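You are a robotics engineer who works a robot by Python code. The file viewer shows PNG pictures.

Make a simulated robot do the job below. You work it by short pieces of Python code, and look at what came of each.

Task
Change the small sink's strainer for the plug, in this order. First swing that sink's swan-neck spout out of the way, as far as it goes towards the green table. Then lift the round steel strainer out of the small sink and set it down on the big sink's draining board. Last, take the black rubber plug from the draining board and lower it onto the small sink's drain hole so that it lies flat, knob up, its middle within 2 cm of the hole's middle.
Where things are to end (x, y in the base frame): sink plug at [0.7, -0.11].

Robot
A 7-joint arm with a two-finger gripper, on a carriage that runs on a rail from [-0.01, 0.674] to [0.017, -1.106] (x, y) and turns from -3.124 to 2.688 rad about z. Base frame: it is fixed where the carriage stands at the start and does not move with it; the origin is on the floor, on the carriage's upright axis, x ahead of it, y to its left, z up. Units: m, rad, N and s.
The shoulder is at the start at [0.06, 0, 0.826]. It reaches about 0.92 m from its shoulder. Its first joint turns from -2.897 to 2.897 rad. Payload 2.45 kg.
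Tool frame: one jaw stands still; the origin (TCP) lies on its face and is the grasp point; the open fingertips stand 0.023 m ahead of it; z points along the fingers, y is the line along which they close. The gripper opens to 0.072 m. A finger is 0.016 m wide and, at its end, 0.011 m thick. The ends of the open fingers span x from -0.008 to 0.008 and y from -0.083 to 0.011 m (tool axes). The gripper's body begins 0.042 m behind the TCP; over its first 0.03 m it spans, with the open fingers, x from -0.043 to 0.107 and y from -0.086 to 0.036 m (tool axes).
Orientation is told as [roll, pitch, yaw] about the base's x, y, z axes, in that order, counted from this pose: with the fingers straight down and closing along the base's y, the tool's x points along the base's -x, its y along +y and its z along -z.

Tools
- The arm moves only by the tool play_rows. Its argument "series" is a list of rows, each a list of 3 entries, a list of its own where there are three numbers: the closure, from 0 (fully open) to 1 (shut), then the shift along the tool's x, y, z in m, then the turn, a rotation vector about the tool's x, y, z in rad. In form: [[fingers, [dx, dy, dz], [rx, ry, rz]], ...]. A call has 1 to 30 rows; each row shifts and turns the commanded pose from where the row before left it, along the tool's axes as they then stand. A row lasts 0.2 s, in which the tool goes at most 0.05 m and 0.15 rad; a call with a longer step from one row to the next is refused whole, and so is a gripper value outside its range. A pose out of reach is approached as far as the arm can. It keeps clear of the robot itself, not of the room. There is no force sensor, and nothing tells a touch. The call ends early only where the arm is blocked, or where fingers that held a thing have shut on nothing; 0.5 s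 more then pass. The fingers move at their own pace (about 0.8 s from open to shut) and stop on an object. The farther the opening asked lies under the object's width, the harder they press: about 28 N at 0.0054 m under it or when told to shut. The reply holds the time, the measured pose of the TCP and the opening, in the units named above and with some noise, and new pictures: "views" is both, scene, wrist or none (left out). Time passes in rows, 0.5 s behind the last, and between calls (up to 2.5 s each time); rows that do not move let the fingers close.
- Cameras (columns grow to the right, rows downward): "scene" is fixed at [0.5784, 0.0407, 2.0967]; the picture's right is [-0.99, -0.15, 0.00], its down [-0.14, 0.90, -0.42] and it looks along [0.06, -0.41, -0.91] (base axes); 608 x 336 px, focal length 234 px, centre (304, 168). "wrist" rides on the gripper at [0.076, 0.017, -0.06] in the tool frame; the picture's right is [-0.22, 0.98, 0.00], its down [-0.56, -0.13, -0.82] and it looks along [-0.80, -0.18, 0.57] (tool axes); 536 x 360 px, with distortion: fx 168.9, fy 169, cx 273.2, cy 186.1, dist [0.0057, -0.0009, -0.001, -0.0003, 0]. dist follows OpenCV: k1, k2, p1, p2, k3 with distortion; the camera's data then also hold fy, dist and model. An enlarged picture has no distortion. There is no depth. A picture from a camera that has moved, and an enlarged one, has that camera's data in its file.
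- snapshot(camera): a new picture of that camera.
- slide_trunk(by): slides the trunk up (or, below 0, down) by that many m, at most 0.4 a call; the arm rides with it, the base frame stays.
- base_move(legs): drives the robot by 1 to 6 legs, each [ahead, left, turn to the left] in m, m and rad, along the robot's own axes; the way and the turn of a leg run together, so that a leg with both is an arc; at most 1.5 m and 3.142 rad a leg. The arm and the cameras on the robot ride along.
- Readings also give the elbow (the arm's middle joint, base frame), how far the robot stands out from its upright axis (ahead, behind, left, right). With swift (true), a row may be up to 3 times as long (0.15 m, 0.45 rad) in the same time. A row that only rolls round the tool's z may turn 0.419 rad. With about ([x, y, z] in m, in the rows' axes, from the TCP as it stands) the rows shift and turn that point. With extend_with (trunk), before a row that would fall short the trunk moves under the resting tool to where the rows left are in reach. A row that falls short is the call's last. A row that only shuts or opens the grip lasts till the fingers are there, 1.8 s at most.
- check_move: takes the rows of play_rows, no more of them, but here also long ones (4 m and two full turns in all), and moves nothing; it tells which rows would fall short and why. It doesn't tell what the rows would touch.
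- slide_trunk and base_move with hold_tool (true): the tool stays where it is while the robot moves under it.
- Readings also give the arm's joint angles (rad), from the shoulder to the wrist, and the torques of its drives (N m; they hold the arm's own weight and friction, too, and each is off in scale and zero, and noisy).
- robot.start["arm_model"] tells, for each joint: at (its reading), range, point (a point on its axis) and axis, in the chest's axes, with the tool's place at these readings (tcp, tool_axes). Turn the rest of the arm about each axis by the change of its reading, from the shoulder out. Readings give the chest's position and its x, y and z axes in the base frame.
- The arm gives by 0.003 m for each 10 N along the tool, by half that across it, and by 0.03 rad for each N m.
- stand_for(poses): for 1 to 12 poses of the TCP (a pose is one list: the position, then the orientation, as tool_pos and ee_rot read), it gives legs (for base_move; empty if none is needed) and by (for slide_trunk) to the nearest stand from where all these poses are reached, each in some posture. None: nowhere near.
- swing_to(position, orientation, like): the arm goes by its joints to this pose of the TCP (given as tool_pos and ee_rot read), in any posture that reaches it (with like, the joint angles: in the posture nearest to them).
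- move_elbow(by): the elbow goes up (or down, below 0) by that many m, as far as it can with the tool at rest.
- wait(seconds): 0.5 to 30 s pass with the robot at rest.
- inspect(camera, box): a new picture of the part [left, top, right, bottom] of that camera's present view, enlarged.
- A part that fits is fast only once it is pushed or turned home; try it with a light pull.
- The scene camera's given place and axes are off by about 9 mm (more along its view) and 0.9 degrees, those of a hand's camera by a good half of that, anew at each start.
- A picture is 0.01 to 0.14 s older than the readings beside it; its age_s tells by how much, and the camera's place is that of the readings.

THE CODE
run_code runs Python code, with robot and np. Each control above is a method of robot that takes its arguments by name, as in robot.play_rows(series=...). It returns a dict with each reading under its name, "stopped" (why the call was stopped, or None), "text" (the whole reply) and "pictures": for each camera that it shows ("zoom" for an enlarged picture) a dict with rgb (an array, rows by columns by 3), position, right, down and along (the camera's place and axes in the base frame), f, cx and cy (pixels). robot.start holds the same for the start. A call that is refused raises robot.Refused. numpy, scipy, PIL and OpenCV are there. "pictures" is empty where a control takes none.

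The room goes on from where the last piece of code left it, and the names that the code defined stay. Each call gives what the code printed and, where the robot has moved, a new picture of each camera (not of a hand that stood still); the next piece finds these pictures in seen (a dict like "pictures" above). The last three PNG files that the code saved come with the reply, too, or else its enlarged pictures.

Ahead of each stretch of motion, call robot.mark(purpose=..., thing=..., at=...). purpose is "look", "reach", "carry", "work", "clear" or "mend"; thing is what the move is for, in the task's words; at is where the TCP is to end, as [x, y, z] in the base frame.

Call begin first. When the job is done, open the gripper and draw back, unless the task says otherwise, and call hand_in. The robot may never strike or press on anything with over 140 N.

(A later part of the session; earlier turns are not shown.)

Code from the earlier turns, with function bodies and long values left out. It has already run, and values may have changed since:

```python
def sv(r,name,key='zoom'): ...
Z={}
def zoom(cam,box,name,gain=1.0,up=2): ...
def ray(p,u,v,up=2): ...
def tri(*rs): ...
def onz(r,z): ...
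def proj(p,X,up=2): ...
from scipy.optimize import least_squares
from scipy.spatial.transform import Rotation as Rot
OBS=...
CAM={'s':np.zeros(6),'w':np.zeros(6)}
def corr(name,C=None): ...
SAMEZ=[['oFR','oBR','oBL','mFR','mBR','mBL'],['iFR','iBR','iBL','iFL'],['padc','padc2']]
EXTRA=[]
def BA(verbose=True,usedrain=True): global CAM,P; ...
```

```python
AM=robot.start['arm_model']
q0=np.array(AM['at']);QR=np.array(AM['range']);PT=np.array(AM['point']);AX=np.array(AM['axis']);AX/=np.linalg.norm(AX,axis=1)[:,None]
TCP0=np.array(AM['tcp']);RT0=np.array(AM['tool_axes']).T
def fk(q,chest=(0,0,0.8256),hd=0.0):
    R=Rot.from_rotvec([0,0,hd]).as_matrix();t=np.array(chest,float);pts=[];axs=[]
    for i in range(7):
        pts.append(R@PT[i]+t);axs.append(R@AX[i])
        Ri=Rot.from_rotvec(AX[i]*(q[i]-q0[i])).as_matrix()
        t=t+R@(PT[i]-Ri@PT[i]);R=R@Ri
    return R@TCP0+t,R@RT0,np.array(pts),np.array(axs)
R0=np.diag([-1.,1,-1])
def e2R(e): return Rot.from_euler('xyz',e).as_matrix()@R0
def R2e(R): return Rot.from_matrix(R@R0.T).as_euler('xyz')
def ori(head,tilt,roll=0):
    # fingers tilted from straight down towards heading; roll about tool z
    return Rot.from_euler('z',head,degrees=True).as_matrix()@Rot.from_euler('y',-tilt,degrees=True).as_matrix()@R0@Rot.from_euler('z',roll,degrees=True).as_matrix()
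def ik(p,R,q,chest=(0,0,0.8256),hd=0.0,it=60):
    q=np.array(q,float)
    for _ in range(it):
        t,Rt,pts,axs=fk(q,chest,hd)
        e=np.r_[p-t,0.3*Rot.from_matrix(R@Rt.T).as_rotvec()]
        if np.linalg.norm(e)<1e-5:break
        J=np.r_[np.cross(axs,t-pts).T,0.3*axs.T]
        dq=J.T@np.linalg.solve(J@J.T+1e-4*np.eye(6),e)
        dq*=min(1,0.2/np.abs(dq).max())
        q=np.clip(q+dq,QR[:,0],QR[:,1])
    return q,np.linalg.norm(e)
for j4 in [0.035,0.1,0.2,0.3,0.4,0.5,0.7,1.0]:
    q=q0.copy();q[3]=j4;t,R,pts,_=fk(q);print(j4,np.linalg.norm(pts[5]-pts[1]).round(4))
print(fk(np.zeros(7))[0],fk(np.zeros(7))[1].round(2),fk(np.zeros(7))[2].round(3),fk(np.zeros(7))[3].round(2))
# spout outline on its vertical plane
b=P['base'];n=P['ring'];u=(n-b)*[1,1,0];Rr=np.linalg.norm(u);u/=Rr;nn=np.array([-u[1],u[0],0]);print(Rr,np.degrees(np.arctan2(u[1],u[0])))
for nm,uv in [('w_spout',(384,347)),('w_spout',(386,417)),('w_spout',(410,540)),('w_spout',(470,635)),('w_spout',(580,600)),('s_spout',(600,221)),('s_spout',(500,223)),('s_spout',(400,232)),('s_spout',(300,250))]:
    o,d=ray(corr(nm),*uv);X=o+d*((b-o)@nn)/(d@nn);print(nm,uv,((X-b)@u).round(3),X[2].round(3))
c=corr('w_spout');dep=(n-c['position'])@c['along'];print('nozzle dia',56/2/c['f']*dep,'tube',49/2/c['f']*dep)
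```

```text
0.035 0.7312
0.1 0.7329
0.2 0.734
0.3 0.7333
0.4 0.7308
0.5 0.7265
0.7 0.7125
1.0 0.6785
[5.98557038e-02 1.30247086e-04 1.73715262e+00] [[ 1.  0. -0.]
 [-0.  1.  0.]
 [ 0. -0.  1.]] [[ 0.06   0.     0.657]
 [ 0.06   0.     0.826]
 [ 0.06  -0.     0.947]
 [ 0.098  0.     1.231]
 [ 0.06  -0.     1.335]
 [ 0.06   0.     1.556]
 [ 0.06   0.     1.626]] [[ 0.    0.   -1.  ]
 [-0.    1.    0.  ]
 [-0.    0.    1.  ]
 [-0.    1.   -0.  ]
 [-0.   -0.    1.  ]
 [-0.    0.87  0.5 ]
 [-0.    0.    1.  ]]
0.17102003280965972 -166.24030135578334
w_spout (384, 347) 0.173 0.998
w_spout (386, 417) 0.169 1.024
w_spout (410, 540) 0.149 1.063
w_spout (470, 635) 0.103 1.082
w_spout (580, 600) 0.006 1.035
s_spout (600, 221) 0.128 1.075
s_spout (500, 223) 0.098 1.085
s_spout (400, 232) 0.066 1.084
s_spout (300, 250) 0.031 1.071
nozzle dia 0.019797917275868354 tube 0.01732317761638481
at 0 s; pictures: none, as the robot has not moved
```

```python
from scipy.spatial.transform import Slerp
from scipy.interpolate import CubicSpline, PchipInterpolator
np.set_printoptions(precision=4,suppress=True,linewidth=170)
ST={'p':np.array([0.4012,0.0202,1.2287]),'R':e2R([0,0,0]),'g':0.0,'last':robot.start}
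def rows_from(poses,p=None,R=None):
    p=ST['p'] if p is None else p;R=ST['R'] if R is None else R;rows=[]
    for pp,RR,g in poses:
        rows.append([float(g),[float(a) for a in R.T@(pp-p)],[float(a) for a in Rot.from_matrix(R.T@RR).as_rotvec()]]);p,R=pp,RR
    return rows
def path(wps,vmax=0.045,wmax=0.135,blend=0.04,start=None,ramp=2):
    # waypoints (p,R,g) -> smooth rows with rounded corners and eased ends
    W=[start or (ST['p'],ST['R'],ST['g'])]+[(np.array(a,float),b,c) for a,b,c in wps]
    T=[0]
    for a,b in zip(W,W[1:]):
        T.append(T[-1]+max(np.linalg.norm(b[0]-a[0])/vmax,Rot.from_matrix(a[1].T@b[1]).magnitude()/wmax,1e-3))
    T=np.array(T);sl=Slerp(T,Rot.from_matrix([w[1] for w in W]));PP=np.array([w[0] for w in W]);G=[w[2] for w in W]
    n=max(1,int(np.ceil(T[-1])))
    while True:
        w=np.array([min(1,(i+1)/(ramp+1),(n-i)/(ramp+1)) for i in range(n)])
        if w.sum()>=T[-1]:break
        n+=1
    ts=np.minimum(np.cumsum(w)/w.sum()*T[-1],T[-1]);out=[]
    for t in ts:
        h=min(blend/vmax,t,T[-1]-t);s=np.clip(np.linspace(t-h,t+h,15),0,T[-1])
        out.append((np.array([np.interp(s,T,PP[:,k]).mean() for k in range(3)]),sl(s).mean().as_matrix(),float(np.interp(t,T,G))))
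    return out
def show(r):
    ST['last']=r
    print('stopped:',r['stopped'],'t',r['time'],'pos',r['tool_pos'],'rot',r['ee_rot'],'gap',r['finger_gap'])
    print('  err mm',((np.array(r['tool_pos'])-ST['p'])*1000).round(1),'rot err',Rot.from_matrix(e2R(r['ee_rot'])@ST['R'].T).as_rotvec().round(3))
    print('  q',r['joint angles'],'tau',r['joint torques'],'elbow',r['elbow'],'chest',r['chest position'])
def play(poses,**kw):
    for i in range(0,len(poses),30):
        ch=poses[i:i+30]
        r=robot.play_rows(series=rows_from(ch),**kw)
        ST['p'],ST['R'],ST['g']=ch[-1]
        show(r)
        if r['stopped']: print(r['text']);break
    return r
def sim(poses,q=None,chest=None,hd=0.0,every=1):
    q=np.array(ST['last']['joint angles']) if q is None else q
    chest=ST['last']['chest position'] if chest is None else chest
    for i,(p,R,g) in enumerate(poses):
        q,e=ik(p,R,q,chest,hd);_,_,pts,_=fk(q,chest,hd)
        if i%every==0 or i==len(poses)-1: print(i,p.round(3),'q',q.round(2),'e',round(e,4),'elb',pts[3].round(2),'wr',pts[5].round(2))
    return q
AXIS=np.array([0.974,-0.0916]);RAD=0.172;ZN=1.011;ND=0.020
def sp_pose(a,head,back=0,side=0):
    # a: spout's angle from -x towards +y
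    nz=np.r_[AXIS+RAD*np.array([-np.cos(np.radians(a)),np.sin(np.radians(a))]),ZN]
    R=ori(head,80)
    return nz-R@np.array([0,-ND/2-side,0.010+back]),R
def headf(a): return np.interp(a,[-14,40,90],[48,42,0])
pre=sp_pose(-13.8,48,0.06,0.02)
pl=path([(pre[0],pre[1],0.0)])
ch=(0,0,0.956)
q=sim(pl,chest=ch,every=2)
q=sim([(*sp_pose(a,headf(a)),0) for a in np.arange(-14,91,8)],q,ch)
```

```text
0 [0.411 0.015 1.223] q [-0.08 -0.04 -0.05  1.61 -0.58  1.87 -0.58] e 0.0 elb [ 0.08 -0.    1.36] wr [0.4  0.01 1.4 ]
2 [ 0.457 -0.01   1.194] q [-0.03 -0.01 -0.12  1.67 -0.31  1.52 -0.67] e 0.0 elb [ 0.09 -0.    1.36] wr [ 0.42 -0.03  1.37]
4 [ 0.514 -0.041  1.16 ] q [ 0.05  0.07 -0.18  1.73  0.07  1.2  -0.94] e 0.0 elb [ 0.13 -0.01  1.36] wr [ 0.44 -0.08  1.32]
6 [ 0.57  -0.072  1.126] q [ 0.18  0.2  -0.18  1.74  0.51  1.05 -1.4 ] e 0.0 elb [ 0.18 -0.03  1.35] wr [ 0.47 -0.14  1.26]
8 [ 0.626 -0.102  1.092] q [ 0.34  0.38 -0.09  1.68  0.87  1.09 -1.89] e 0.0 elb [ 0.24 -0.07  1.32] wr [ 0.51 -0.19  1.2 ]
10 [ 0.682 -0.133  1.057] q [ 0.48  0.61  0.03  1.53  1.04  1.24 -2.26] e 0.0 elb [ 0.29 -0.12  1.27] wr [ 0.56 -0.25  1.13]
12 [ 0.729 -0.159  1.029] q [ 0.55  0.83  0.12  1.3   1.06  1.39 -2.46] e 0.0 elb [ 0.34 -0.17  1.2 ] wr [ 0.61 -0.29  1.07]
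13 [ 0.739 -0.164  1.023] q [ 0.56  0.87  0.14  1.24  1.05  1.42 -2.49] e 0.0 elb [ 0.35 -0.17  1.19] wr [ 0.62 -0.3   1.05]
0 [ 0.793 -0.134  1.013] q [ 0.46  0.99  0.12  1.03  1.08  1.36 -2.36] e 0.0 elb [ 0.38 -0.16  1.15] wr [ 0.67 -0.27  1.04]
1 [ 0.789 -0.11   1.013] q [ 0.44  0.94  0.13  1.13  1.14  1.29 -2.4 ] e 0.0 elb [ 0.38 -0.15  1.16] wr [ 0.67 -0.24  1.04]
2 [ 0.788 -0.086  1.013] q [ 0.42  0.91  0.15  1.2   1.2   1.23 -2.42] e 0.0 elb [ 0.38 -0.13  1.18] wr [ 0.66 -0.21  1.04]
3 [ 0.791 -0.062  1.013] q [ 0.38  0.89  0.16  1.24  1.26  1.17 -2.44] e 0.0 elb [ 0.38 -0.12  1.18] wr [ 0.66 -0.19  1.04]
4 [ 0.796 -0.038  1.013] q [ 0.35  0.88  0.16  1.26  1.32  1.11 -2.44] e 0.0 elb [ 0.38 -0.11  1.18] wr [ 0.67 -0.16  1.04]
5 [ 0.805 -0.016  1.013] q [ 0.31  0.88  0.17  1.26  1.37  1.05 -2.43] e 0.0 elb [ 0.38 -0.1   1.18] wr [ 0.68 -0.14  1.04]
6 [0.817 0.005 1.013] q [ 0.27  0.9   0.17  1.23  1.42  1.   -2.41] e 0.0 elb [ 0.39 -0.08  1.18] wr [ 0.69 -0.12  1.04]
7 [0.832 0.025 1.013] q [ 0.22  0.91  0.16  1.19  1.48  0.91 -2.39] e 0.0 elb [ 0.4  -0.07  1.17] wr [ 0.7  -0.09  1.04]
8 [0.85  0.043 1.013] q [ 0.17  0.92  0.16  1.19  1.68  0.75 -2.42] e 0.0 elb [ 0.4  -0.05  1.17] wr [ 0.7  -0.06  1.04]
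9 [0.87  0.059 1.013] q [ 0.11  0.94  0.15  1.15  1.89  0.59 -2.47] e 0.0 elb [ 0.41 -0.03  1.17] wr [ 0.71 -0.02  1.04]
10 [0.891 0.072 1.013] q [ 0.04  0.97  0.11  1.06  2.12  0.45 -2.54] e 0.0 elb [ 0.42 -0.01  1.15] wr [0.72 0.01 1.04]
11 [0.915 0.081 1.013] q [-0.05  1.03  0.01  0.93  2.37  0.31 -2.59] e 0.0 elb [0.43 0.02 1.13] wr [0.74 0.04 1.04]
12 [0.939 0.088 1.013] q [-0.14  1.13 -0.13  0.73  2.62  0.14 -2.58] e 0.0 elb [0.44 0.05 1.1 ] wr [0.76 0.07 1.04]
13 [0.964 0.09  1.013] q [-0.14  1.36 -0.15  0.21  2.81 -0.24 -2.54] e 0.0022 elb [0.46 0.05 1.  ] wr [0.78 0.09 1.04]
at 0 s; pictures: none, as the robot has not moved
```

```python
robot.mark(purpose='reach',thing="small sink's swan-neck spout",at=[float(a) for a in sp_pose(-13.8,48)[0]])
r=robot.slide_trunk(by=0.13,hold_tool=True);show(r)
print(robot.check_move(series=rows_from(pl))['text'])
r=play(pl)
```

```text
stopped: None t 2.6 pos [0.4004, 0.0192, 1.2279] rot [0.001, -0.001, 0.0] gap 0.0721
  err mm [-0.8 -1.  -0.8] rot err [ 0.001 -0.001  0.   ]
  q [-0.093, -0.049, -0.031, 1.593, -0.635, 1.946, -0.572] tau [1.05, -9.01, 0.24, -7.89, -0.26, -0.02, -0.1] elbow [0.0795, 0.0022, 1.3631] chest [-0.0002, -0.0001, 0.9571]
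every row is in reach
stopped: None t 5.8 pos [0.7387, -0.1649, 1.0227] rot [0.001, -1.394, 0.837] gap 0.0721
  err mm [ 0.2 -1.1 -0.5] rot err [-0.002  0.002  0.   ]
  q [0.578, 0.88, 0.169, 1.234, 1.031, 1.407, -2.473] tau [1.39, -27.16, 2.24, -7.33, 0.95, 0.6, -0.23] elbow [0.3477, -0.1769, 1.1871] chest [-0.0004, -0.0, 0.9571]
at 6 s; pictures: scene, wrist
```

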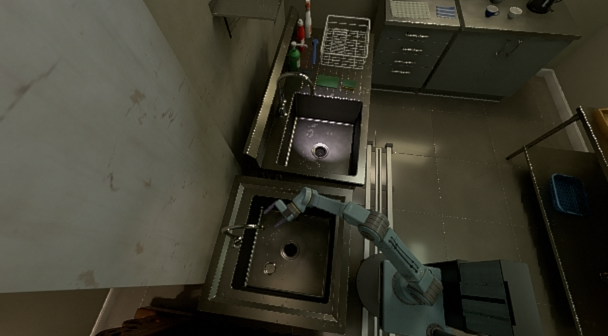

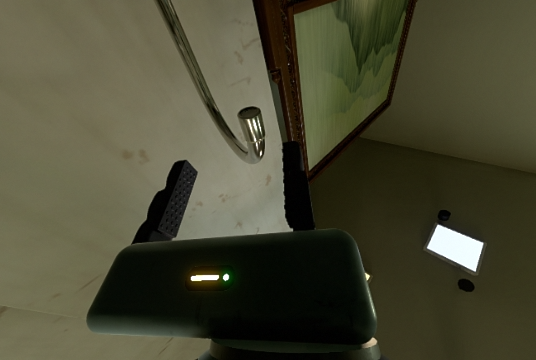

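```python
zoom('wrist',[200,95,305,165],'w1_noz',1.4)
zoom('wrist',[100,0,340,160],'w1_riser',1.4)
zoom('scene',[218,192,308,242],'s1_hand',1.8)
r1=robot.snapshot(camera='scene');print(r1.keys())
T1=(np.array(r['tool_pos']),e2R(r['ee_rot']))
print(proj(corr('w1_noz'),P['ring']))
for y in (0.0055,-0.0775): print(proj(corr('s1_hand'),T1[0]+T1[1]@[-0.008,y,0.023]))
for z in (0.9,0.95,1.0): print(proj(corr('w1_riser'),[*P['base'][:2],z]))
```

```text
w1_noz {'f': 863.3, 'cx': 373.5, 'cy': 464.0} (357, 536, 3)
w1_riser {'f': 379.0, 'cx': 386.1, 'cy': 413.6} (357, 536, 3)
s1_hand {'f': 1568.9, 'cx': 579.5, 'cy': -161.3} (336, 608, 3)
dict_keys(['stopped', 'text', 'taken', 'pictures'])
(np.float64(564.5061485625333), np.float64(408.0439759199837))
(np.float64(759.8959147374206), np.float64(474.15242653873213))
(np.float64(618.1763529491258), np.float64(285.3067670988297))
(np.float64(247.26819484140879), np.float64(-57.73870593485776))
(np.float64(364.4176131425794), np.float64(194.88013751966082))
(np.float64(450.6733303139419), np.float64(380.88037404795347))
at 6 s; pictures: w1_noz.png, w1_riser.png, s1_hand.png
```

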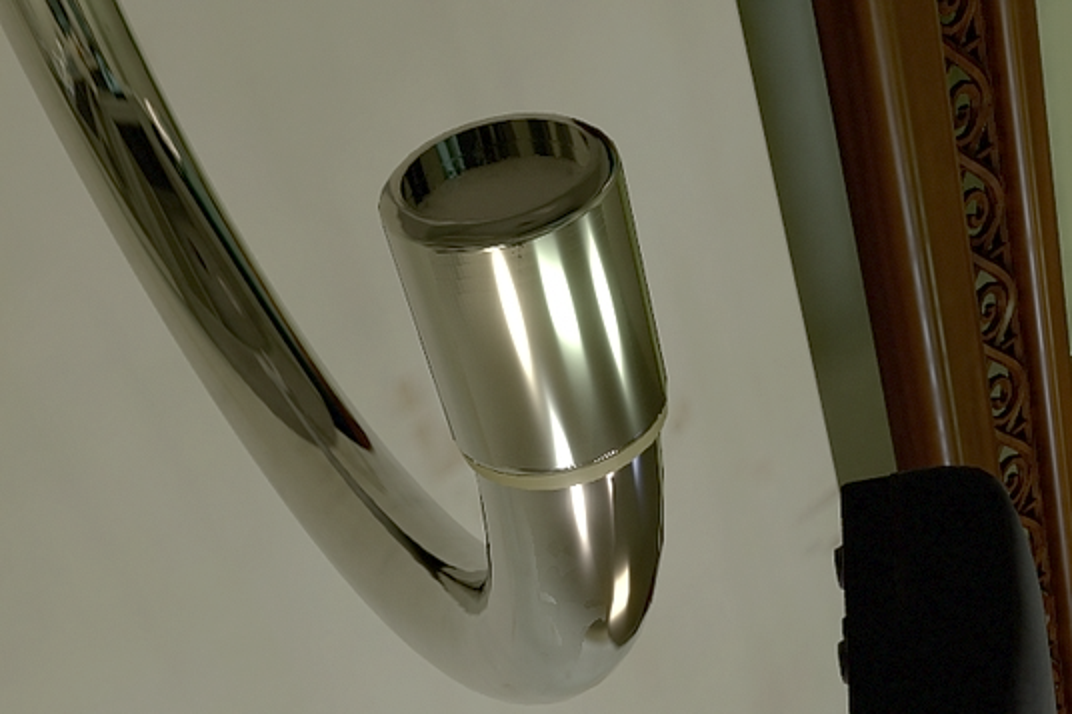

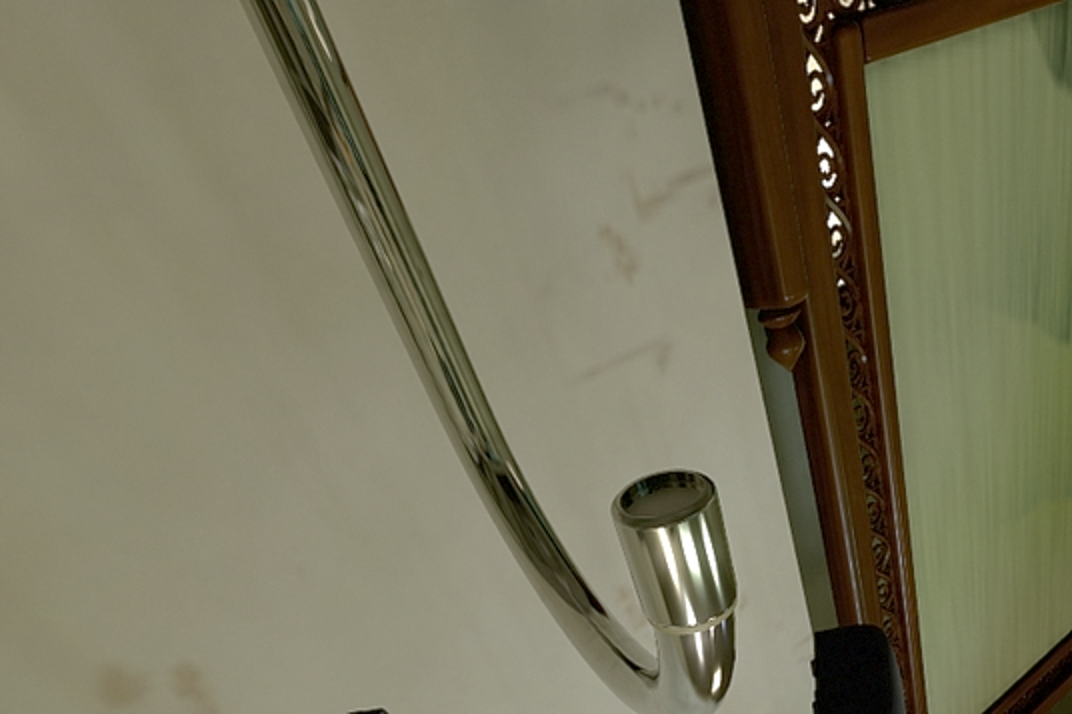

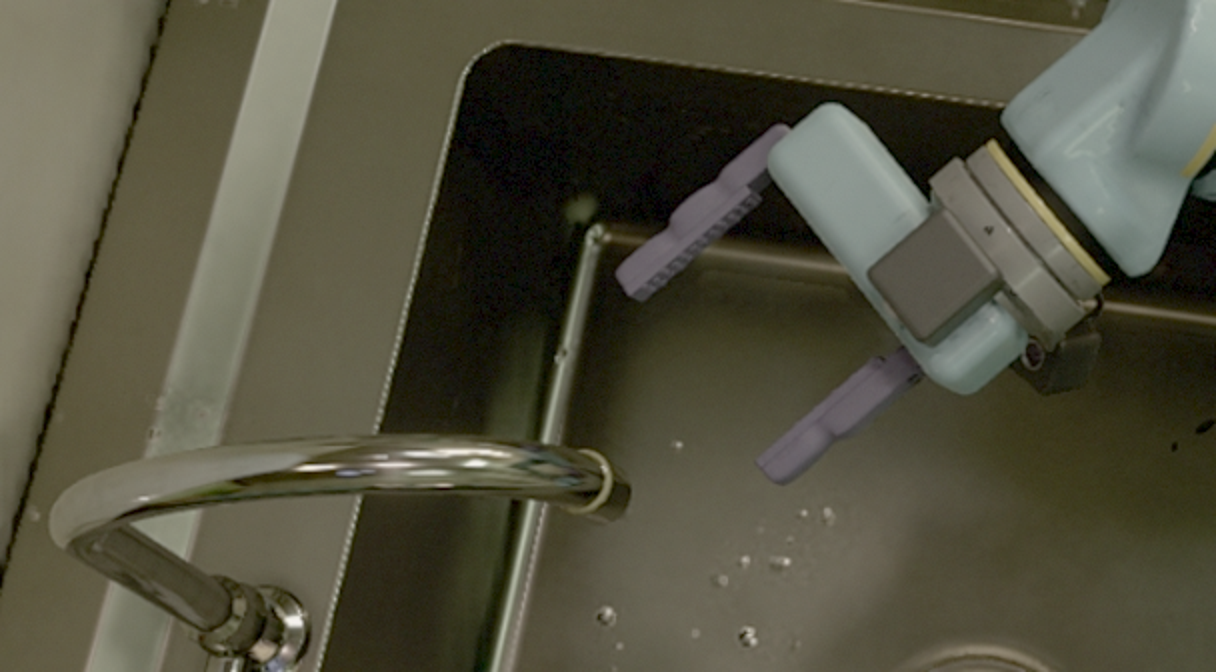

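```python
OBS['ring']=[('s_spout',757,240),('w_spout',386,417),('w1_noz',563,428)]
OBS['tip']=[('w_spout',384,350),('w1_noz',500,175)]
T0=(np.array(robot.start['tool_pos']),e2R(robot.start['ee_rot']))
TOOLOBS=[('s1_hand',T1,[-0.008,0.0055,0.023],(765,473),4),('s1_hand',T1,[-0.008,-0.0775,0.023],(623,284),4),
 ('w_bl',T0,[0.008,-0.0725,0.023],(945,50),10),('w_bl',T0,[-0.008,-0.0725,0.023],(1003,110),10),('w_br',T0,[0.008,0.0005,0.023],(625,215),10),('w1_noz',T1,[0.008,0.0005,0.023],(840,484),20)]
def toolres(C,PP):
    r=[]
    for n,T,x,uv,s in TOOLOBS:
        a=proj(corr(n,C),T[0]+T[1]@np.array(x)); r+=[(a[0]-uv[0])/s,(a[1]-uv[1])/s]
    return r
RISER=[('w1_riser',281,0),('w1_riser',464,400),('w_spout',581,400),('w_spout',581,500)]
def riserres(C,PP):
    r=[]
    for n,u,v in RISER:
        o,d=ray(corr(n,C),u,v);d=d[:2]/np.linalg.norm(d[:2]);w=PP['base'][:2]-o[:2];r.append((d[0]*w[1]-d[1]*w[0])/0.001)
    return r
EXTRA[:]=[toolres,riserres]
print(np.round(toolres(CAM,P),1))
BA();print(np.round(toolres(CAM,P),1),np.round(riserres(CAM,P),1))
c=corr('w1_noz');a=ray(c,381,218)[1];b=ray(c,622,160)[1];print('dia',np.linalg.norm(a-b)*np.linalg.norm(P['tip']+[0,0,0.002]-c['position']))
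u=P['tip']-P['base'];print(np.hypot(*u[:2]),np.degrees(np.arctan2(u[1],-u[0])))
```

```text
[-1.3  0.3 -1.2  0.3 -1.3  0.2 -0.3  1.4  2.1 -0.   1.4  1. ]
cost 17.099275110730602 {'s': array([ 0.0116, -0.0065,  0.0022,  0.0002,  0.0014, -0.0064]), 'w': array([-0.0003, -0.0075, -0.0031, -0.0054,  0.0009, -0.0081])}
drain [ 0.7019 -0.1067  0.5088] [(0.2, -0.2), (-0.3, -0.1)]
grate [ 0.7022 -0.1065  0.4819] [(-0.1, 0.2), (-0.5, 0.0)]
strrim [0.8054 0.0221 0.5313] [(0.0, -0.1), (0.2, -0.0)]
strbot [0.8042 0.0218 0.5196] [(0.0, -0.2), (0.8, -0.1)]
speck [0.7202 0.0711 0.5155] [(-0.0, 0.1), (-0.3, 0.0)]
speck2 [0.59   0.1163 0.5121] [(0.0, 0.1), (-0.1, 0.0)]
speck3 [ 0.6185 -0.2904  0.5124] [(0.0, -0.0), (0.1, 0.0)]
d1 [ 0.8414 -0.0543  0.5144] [(-0.1, 0.3), (-0.9, 0.1)]
d2 [ 0.8938 -0.1523  0.5169] [(-0.1, 0.2), (-0.8, 0.1)]
d3 [ 0.8237 -0.1539  0.5152] [(-0.1, 0.3), (-0.9, 0.1)]
ring [ 0.81   -0.1306  1.0288] [(-0.2, 0.3), (-1.8, 0.8), (0.2, -0.3)]
base [ 0.9751 -0.0901  0.7874] [(0.1, 0.1), (-1.1, 0.2)]
oFR [ 0.3766 -0.4679  0.7982] [(-0.1, -0.2), (0.2, -0.2)]
oBR [ 1.0891 -0.4559  0.7982] [(-0.1, -0.0), (0.0, -0.3)]
oBL [1.0763 0.2595 0.7981] [(0.0, -0.2), (0.7, 0.1)]
mFR [ 0.4164 -0.4203  0.7981] [(-0.3, 0.1), (-0.2, -0.1)]
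mBR [ 1.0453 -0.4083  0.7982] [(-0.3, 0.2), (-0.7, -0.6)]
mBL [1.0351 0.2119 0.7979] [(0.2, -0.7), (2.0, 0.6)]
iFR [ 0.439  -0.3996  0.7854] [(2.6, -0.6), (1.2, 0.9)]
iBR [ 1.0204 -0.3898  0.7856] [(-0.2, 0.0), (-0.2, -0.4)]
iBL [1.0095 0.1902 0.7857] [(-0.2, 0.1), (-0.4, -0.8)]
iFL [0.4297 0.18   0.7855] [(-0.0, -0.7), (0.7, -0.0)]
bigFL [ 0.3279 -0.4821  0.8757] [(-0.8, 0.2), (-0.3, -0.2)]
knob [ 0.7857 -1.2539  0.9086] [(0.3, -0.1), (0.6, 0.2)]
padc [ 0.6925 -1.1661  0.8871] [(-0.0, 0.0), (-0.0, 0.0)]
padc2 [ 0.6888 -1.2644  0.8872] [(-2.4, 0.6), (-3.9, -1.2)]
brush [ 0.7381 -1.372   0.8923] [(0.7, -0.2), (1.1, 0.4)]
sp1 [ 0.9334 -0.4926  0.9923] [(-0.4, 0.4), (-1.0, -0.1)]
sp2 [ 0.9702 -0.4924  1.0308] [(-0.3, 0.3), (-0.8, -0.1)]
bigring [ 0.6842 -0.8799  1.0993] [(1.9, -0.7), (3.2, 0.9)]
tip [ 0.8062 -0.1312  1.0035] [(-0.7, 0.8), (0.1, -0.2)]
[-0.6  0.  -0.2  0.5 -0.5 -0.6  0.2  0.3  0.3 -0.3 -0.3  0.7] [-0.2 -0.  -0.2  0.6]
dia 0.021216148987134
0.17387742406246148 -13.668864339398956
at 6 s; pictures: none, as the robot has not moved
```

```python
AXIS=P['base'][:2].copy();RAD=0.172;ZN=1.015;ND=0.021;A0=-13.7
def sp_pose(a,head,back=0,side=0):
    u=np.array([-np.cos(np.radians(a)),np.sin(np.radians(a)),0])
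    nz=np.r_[AXIS,ZN]+RAD*u
    ax=0.148*u+[0,0,-0.989]
    z=ori(head,81)[:,2];y=np.cross(z,ax);y/=np.linalg.norm(y);R=np.stack([np.cross(y,z),y,z],1)
    return nz-R@np.array([0,-ND/2-side,0.008+back]),R
cl=lambda gap:1-gap/0.072
pl=path([(*sp_pose(A0,48,0.015,0.008),cl(0.052)),(*sp_pose(A0,48,0,0.0005),cl(0.036))],vmax=0.025,blend=0.01,ramp=1)
GS=cl(0.0183)
pl+=[(pl[-1][0],pl[-1][1],GS)]
r=play(pl)
zoom('wrist',[225,125,345,205],'w2_noz',1.5)
zoom('scene',[218,200,308,250],'s2_hand',1.8)
```

```text
stopped: None t 7.5 pos [0.7943, -0.1313, 1.0173] rot [0.485, -1.395, 0.35] gap 0.0213
  err mm [-0.4 -2.   0.1] rot err [ 0.001 -0.002  0.004]
  q [0.475, 0.991, 0.155, 1.023, 1.073, 1.347, -2.276] tau [1.24, -28.79, 2.02, -8.3, 0.89, 0.67, -0.17] elbow [0.3849, -0.1581, 1.148] chest [-0.0002, -0.0001, 0.9571]
w2_noz {'f': 754.9, 'cx': 215.1, 'cy': 272.5} (357, 536, 3)
s2_hand {'f': 1568.9, 'cx': 579.5, 'cy': -215.0} (336, 608, 3)
at 8 s; pictures: scene, wrist, w2_noz.png, s2_hand.png
```

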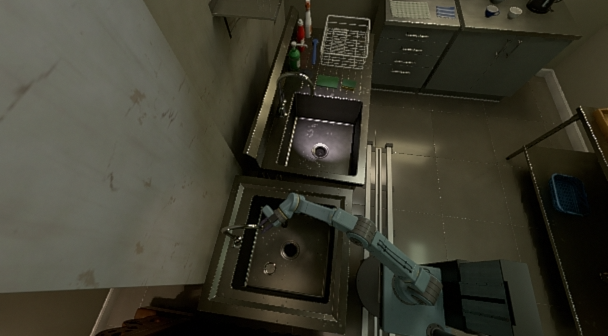

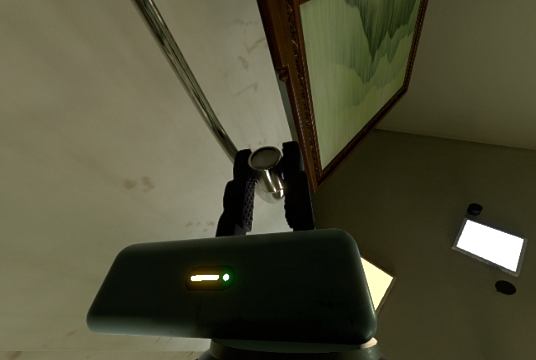

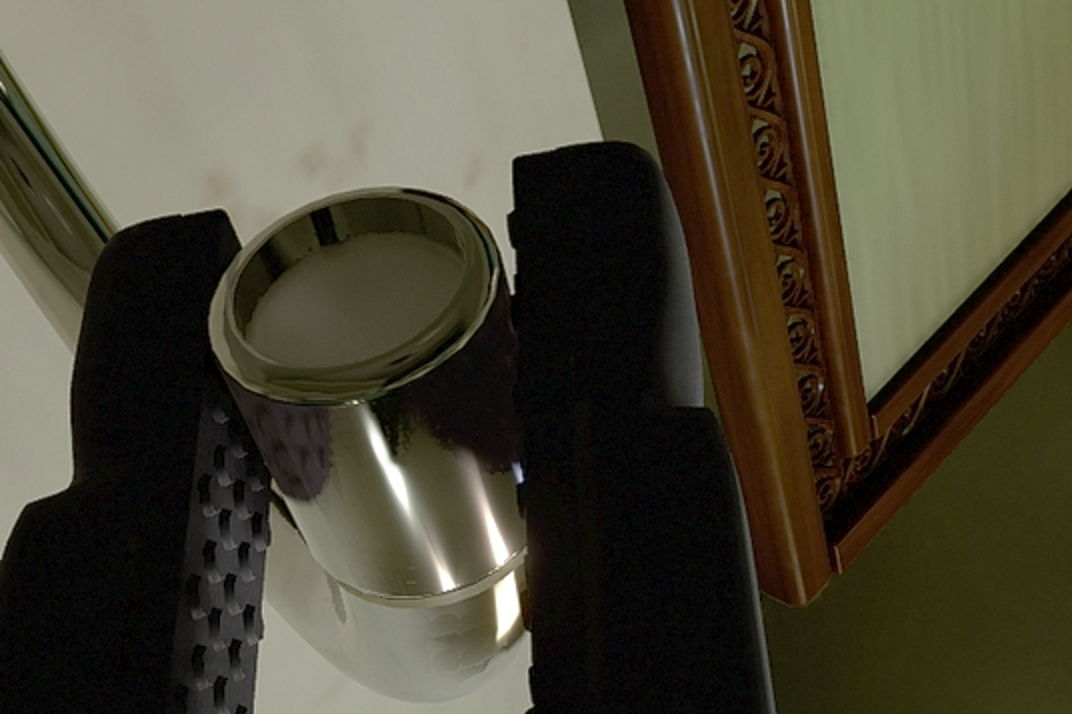

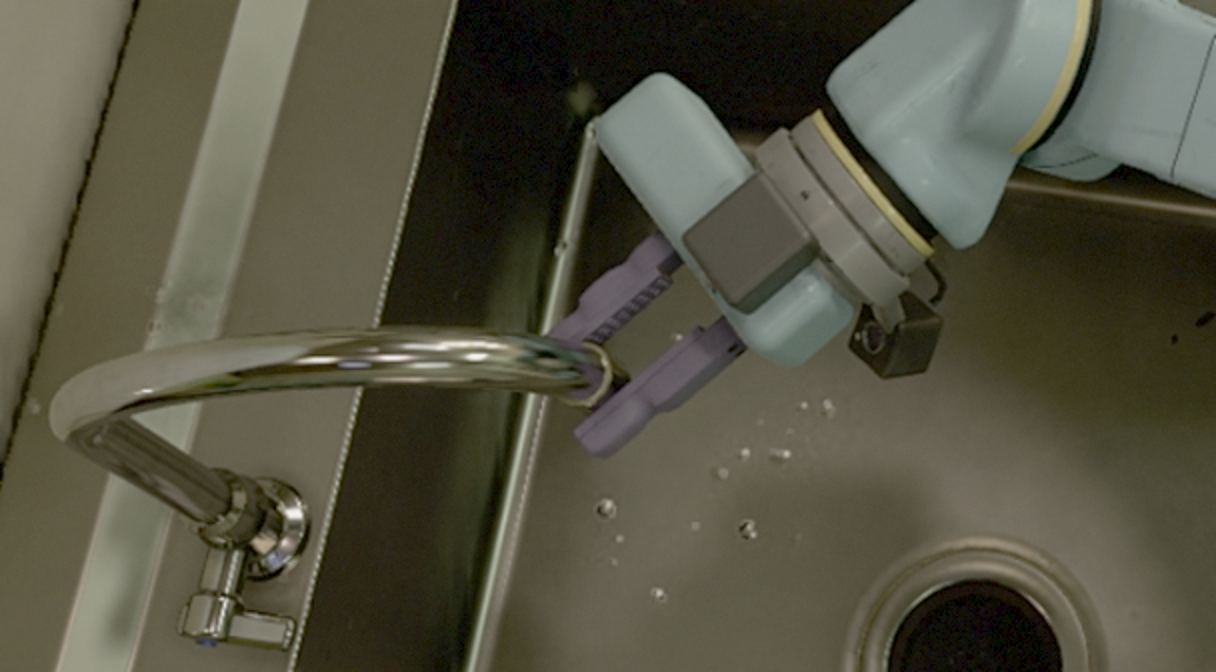

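```python
def headf(a): return float(np.interp(a,[-14,42,90],[48,44,0]))
def arc(a0,a1,n):
    w=np.array([min(1,(i+1)/2,(n-i)/3) for i in range(n)]);s=np.cumsum(w)/w.sum()
    return [(*sp_pose(a,headf(a)),GS) for a in a0+(a1-a0)*s]
pl=arc(A0,42,10)
robot.mark(purpose='work',thing="small sink's swan-neck spout",at=[float(a) for a in pl[-1][0]])
r=play(pl)
zoom('wrist',[225,125,345,205],'w3_noz',1.5)
zoom('scene',[208,210,298,260],'s3_hand',1.8)
```

```text
stopped: None t 10.1 pos [0.8343, 0.0276, 1.0184] rot [0.752, -1.359, -0.001] gap 0.0213
  err mm [-0.3  0.5  0.6] rot err [-0.001 -0.005 -0.005]
  q [0.23, 0.939, 0.169, 1.136, 1.401, 0.981, -2.211] tau [2.37, -30.48, 1.84, -9.34, 1.27, 0.73, -0.05] elbow [0.4026, -0.0749, 1.165] chest [-0.0003, -0.0, 0.9574]
w3_noz {'f': 754.9, 'cx': 215.1, 'cy': 272.5} (357, 536, 3)
s3_hand {'f': 1568.9, 'cx': 646.7, 'cy': -282.2} (336, 608, 3)
at 10 s; pictures: scene, wrist, w3_noz.png, s3_hand.png
```

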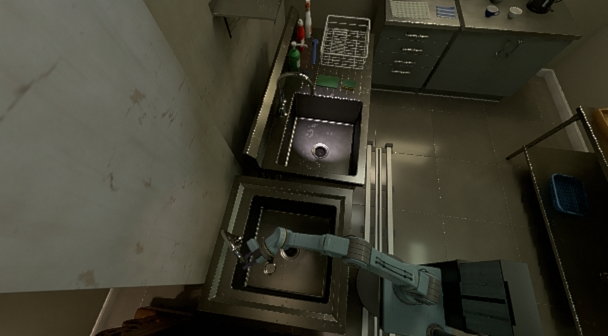

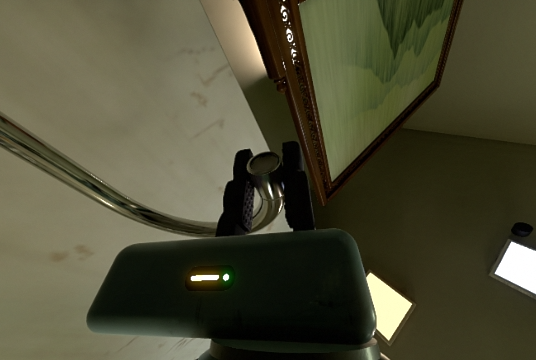

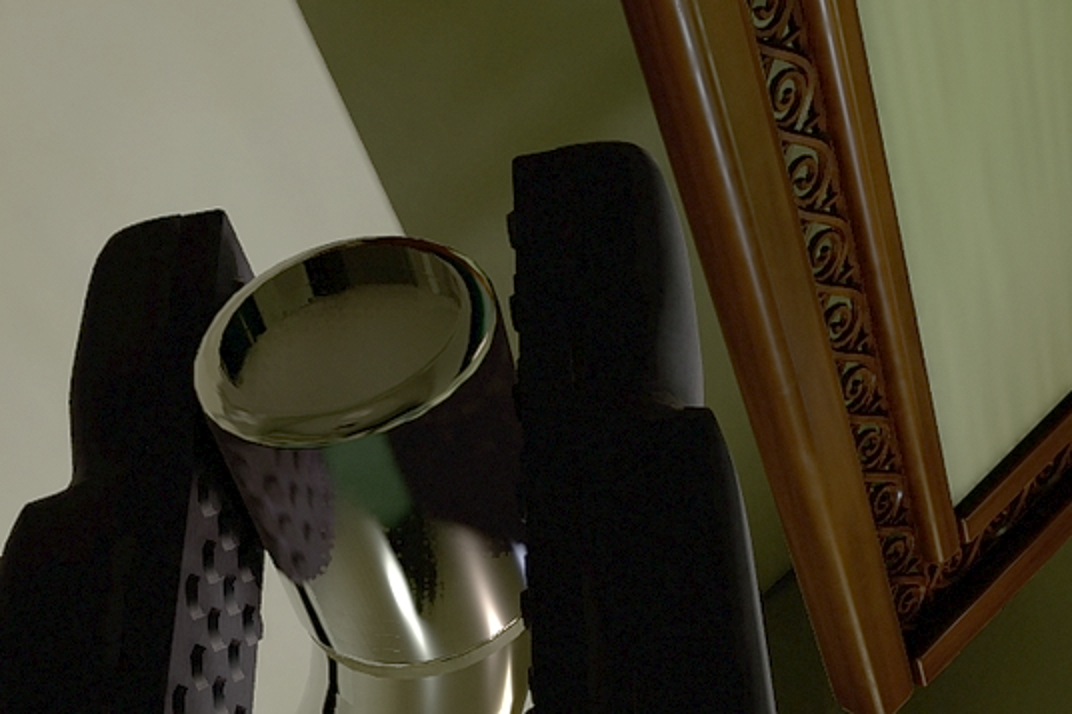

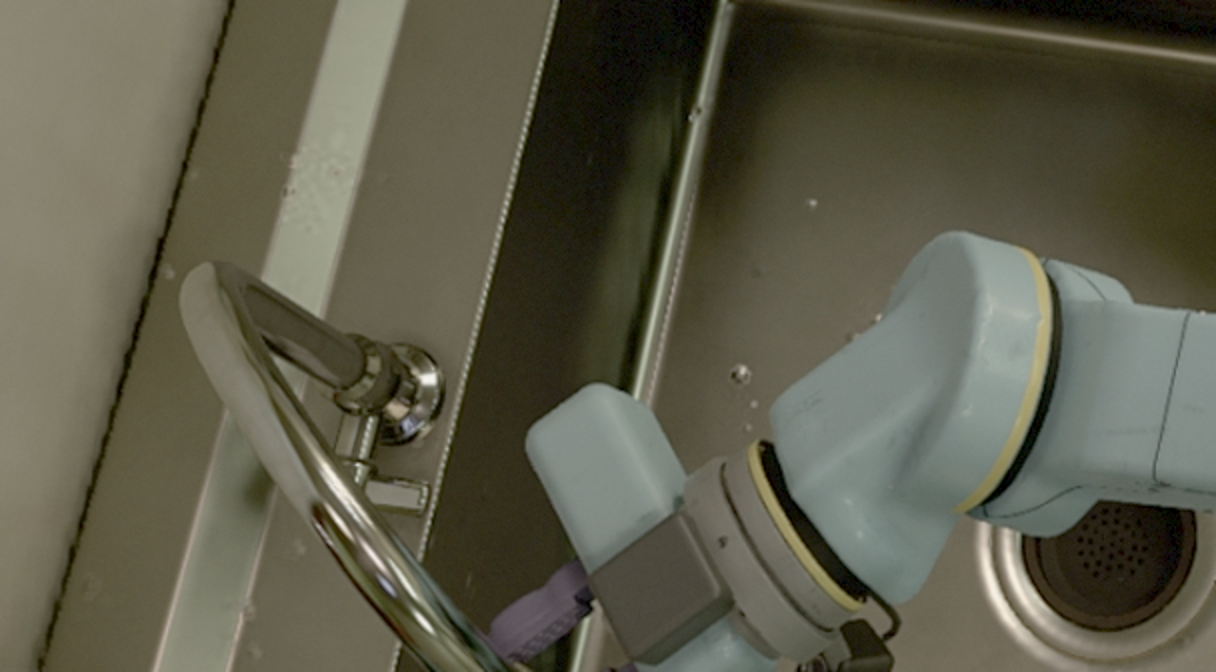

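```python
def intool(name,u,v,r=None,y=-0.0105):
    r=r or ST['last'];o,d=ray(corr(name),u,v);R=e2R(r['ee_rot']);o=R.T@(o-r['tool_pos']);d=R.T@d
    return o+d*(y-o[1])/d[1]
def spang(name,u,v):
    X=onz(ray(corr(name),u,v),P['tip'][2])-P['base'];return np.degrees(np.arctan2(X[1],-X[0])).round(1),np.hypot(X[0],X[1]).round(4)
print(spang('w2_noz',357,283),spang('w3_noz',346,331))
pl=arc(42,53,3)
robot.mark(purpose='work',thing="small sink's swan-neck spout",at=[float(a) for a in pl[-1][0]])
r=play(pl)
zoom('wrist',[225,125,345,205],'w4_noz',1.5)
```

```text
(np.float64(-13.1), np.float64(0.1734)) (np.float64(40.2), np.float64(0.1749))
stopped: None t 11.2 pos [0.8595, 0.0522, 1.0188] rot [0.75, -1.354, -0.168] gap 0.0213
  err mm [0.  0.6 1. ] rot err [-0.001  0.     0.002]
  q [0.157, 0.941, 0.175, 1.131, 1.66, 0.735, -2.239] tau [4.74, -30.1, 0.14, -10.47, 1.2, 0.36, 0.14] elbow [0.4078, -0.0488, 1.1645] chest [-0.0003, 0.0002, 0.9573]
w4_noz {'f': 754.9, 'cx': 215.1, 'cy': 272.5} (357, 536, 3)
at 11 s; pictures: scene, wrist, w4_noz.png
```

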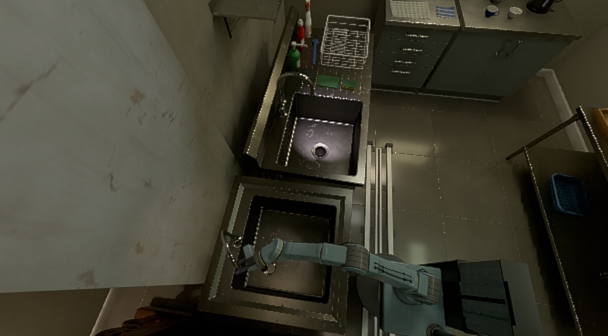

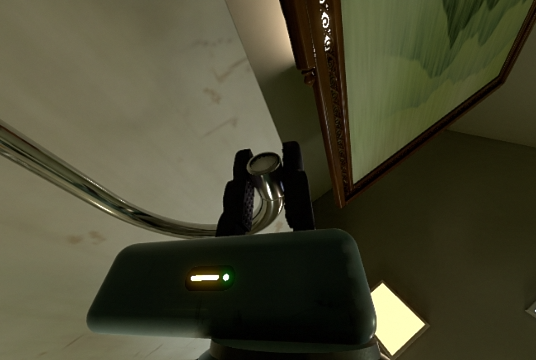

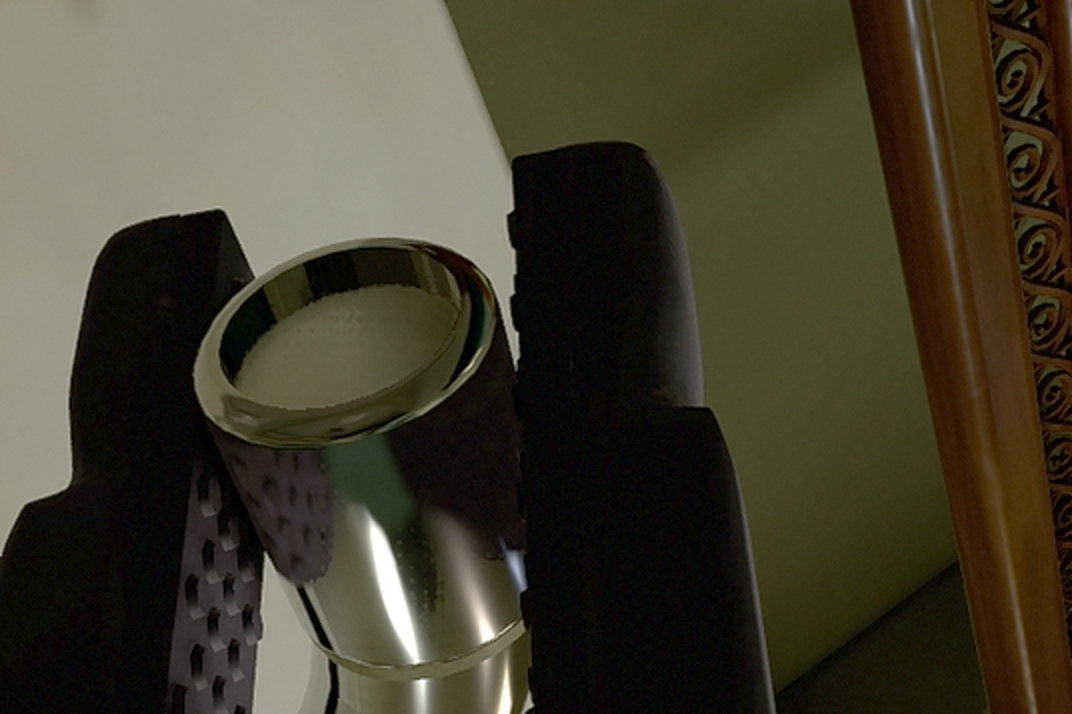

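```python
RAD=0.1727
pl=arc(53,65,3)
robot.mark(purpose='work',thing="small sink's swan-neck spout",at=[float(a) for a in pl[-1][0]])
r=play(pl)
zoom('wrist',[225,125,345,205],'w5_noz',1.5)
```

```text
stopped: stopped in row 3: the arm was blocked; the commanded pose is now the measured one t 12.4 pos [0.8807, 0.0664, 1.0214] rot [0.735, -1.361, -0.33] gap 0.0213
  err mm [-10.3  -6.6   3.6] rot err [-0.007 -0.005  0.017]
  q [0.075, 0.951, 0.141, 1.096, 1.991, 0.529, -2.356] tau [2.34, -27.88, 0.7, -8.58, 0.35, 0.46, -0.09] elbow [0.4116, -0.0208, 1.1584] chest [-0.0006, -0.0, 0.9574]
time: 12.4
tool_pos: [0.8807, 0.0664, 1.0214]
ee_rot: [0.735, -1.361, -0.33]
finger_gap: 0.0213
joint angles: [0.075, 0.951, 0.141, 1.096, 1.991, 0.529, -2.356]
joint torques: [2.34, -27.88, 0.7, -8.58, 0.35, 0.46, -0.09]
elbow: [0.4116, -0.0208, 1.1584]
joints allow a turn about the tool's z of: [6.283, -0.873]
trunk travel left (down, up): [-0.439, 0.151]
robot x, y, heading: [-0.0012, 0.0022, 0.001]
stands out: [0.916, 0.228, 0.886, 1.318]
chest position: [-0.0006, -0.0, 0.9574]
chest axes: [[1.0, -0.0001, 0.0005], [0.0001, 1.0, -0.0001], [-0.0005, 0.0001, 1.0]]
stopped in row 3: the arm was blocked; the commanded pose is now the measured one
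w5_noz {'f': 754.9, 'cx': 215.1, 'cy': 272.5} (357, 536, 3)
at 12 s; pictures: scene, wrist, w5_noz.png
```

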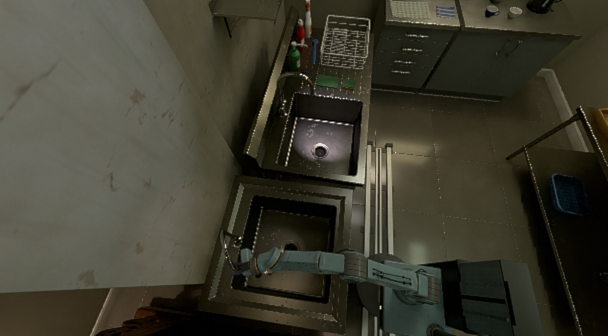

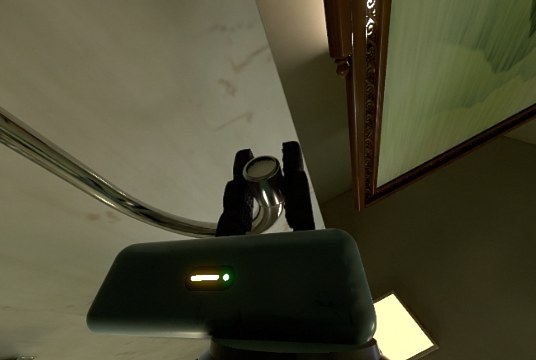

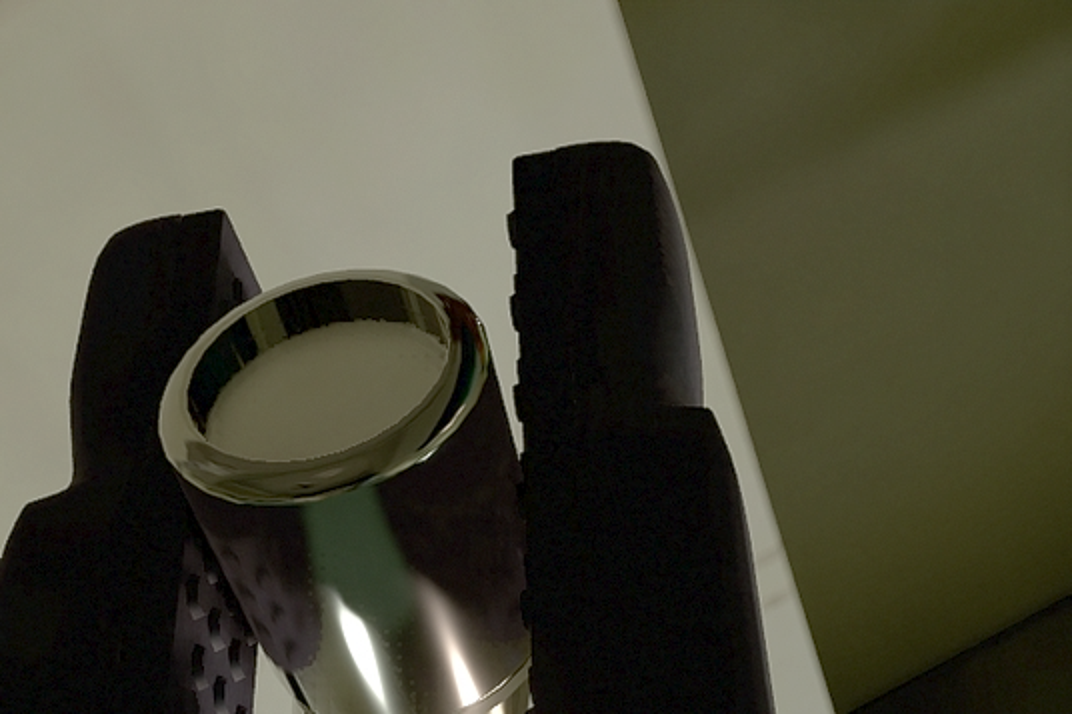

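```python
ST['p']=np.array(r['tool_pos']);ST['R']=e2R(r['ee_rot'])
print(spang('w4_noz',346,332),spang('w5_noz',324,373))
zoom('scene',[208,220,308,276],'s5_hand',1.8)
zoom('wrist',[0,0,536,360],'w5_all',1.5)
print(fk(np.array(r['joint angles']),r['chest position'])[0])
e=P['oBL']-P['oBR'];print('sink yaw',np.degrees(np.arctan2(-e[0],e[1])))
```

```text
(np.float64(51.5), np.float64(0.1769)) (np.float64(56.6), np.float64(0.1768))
s5_hand {'f': 1400.8, 'cx': 580.0, 'cy': -312.0} (336, 608, 3)
w5_all {'f': 168.7, 'cx': 272.6, 'cy': 184.1} (357, 536, 3)
[0.8811 0.0671 1.0216]
sink yaw 1.028795149354056
at 12 s; pictures: s5_hand.png, w5_all.png
```

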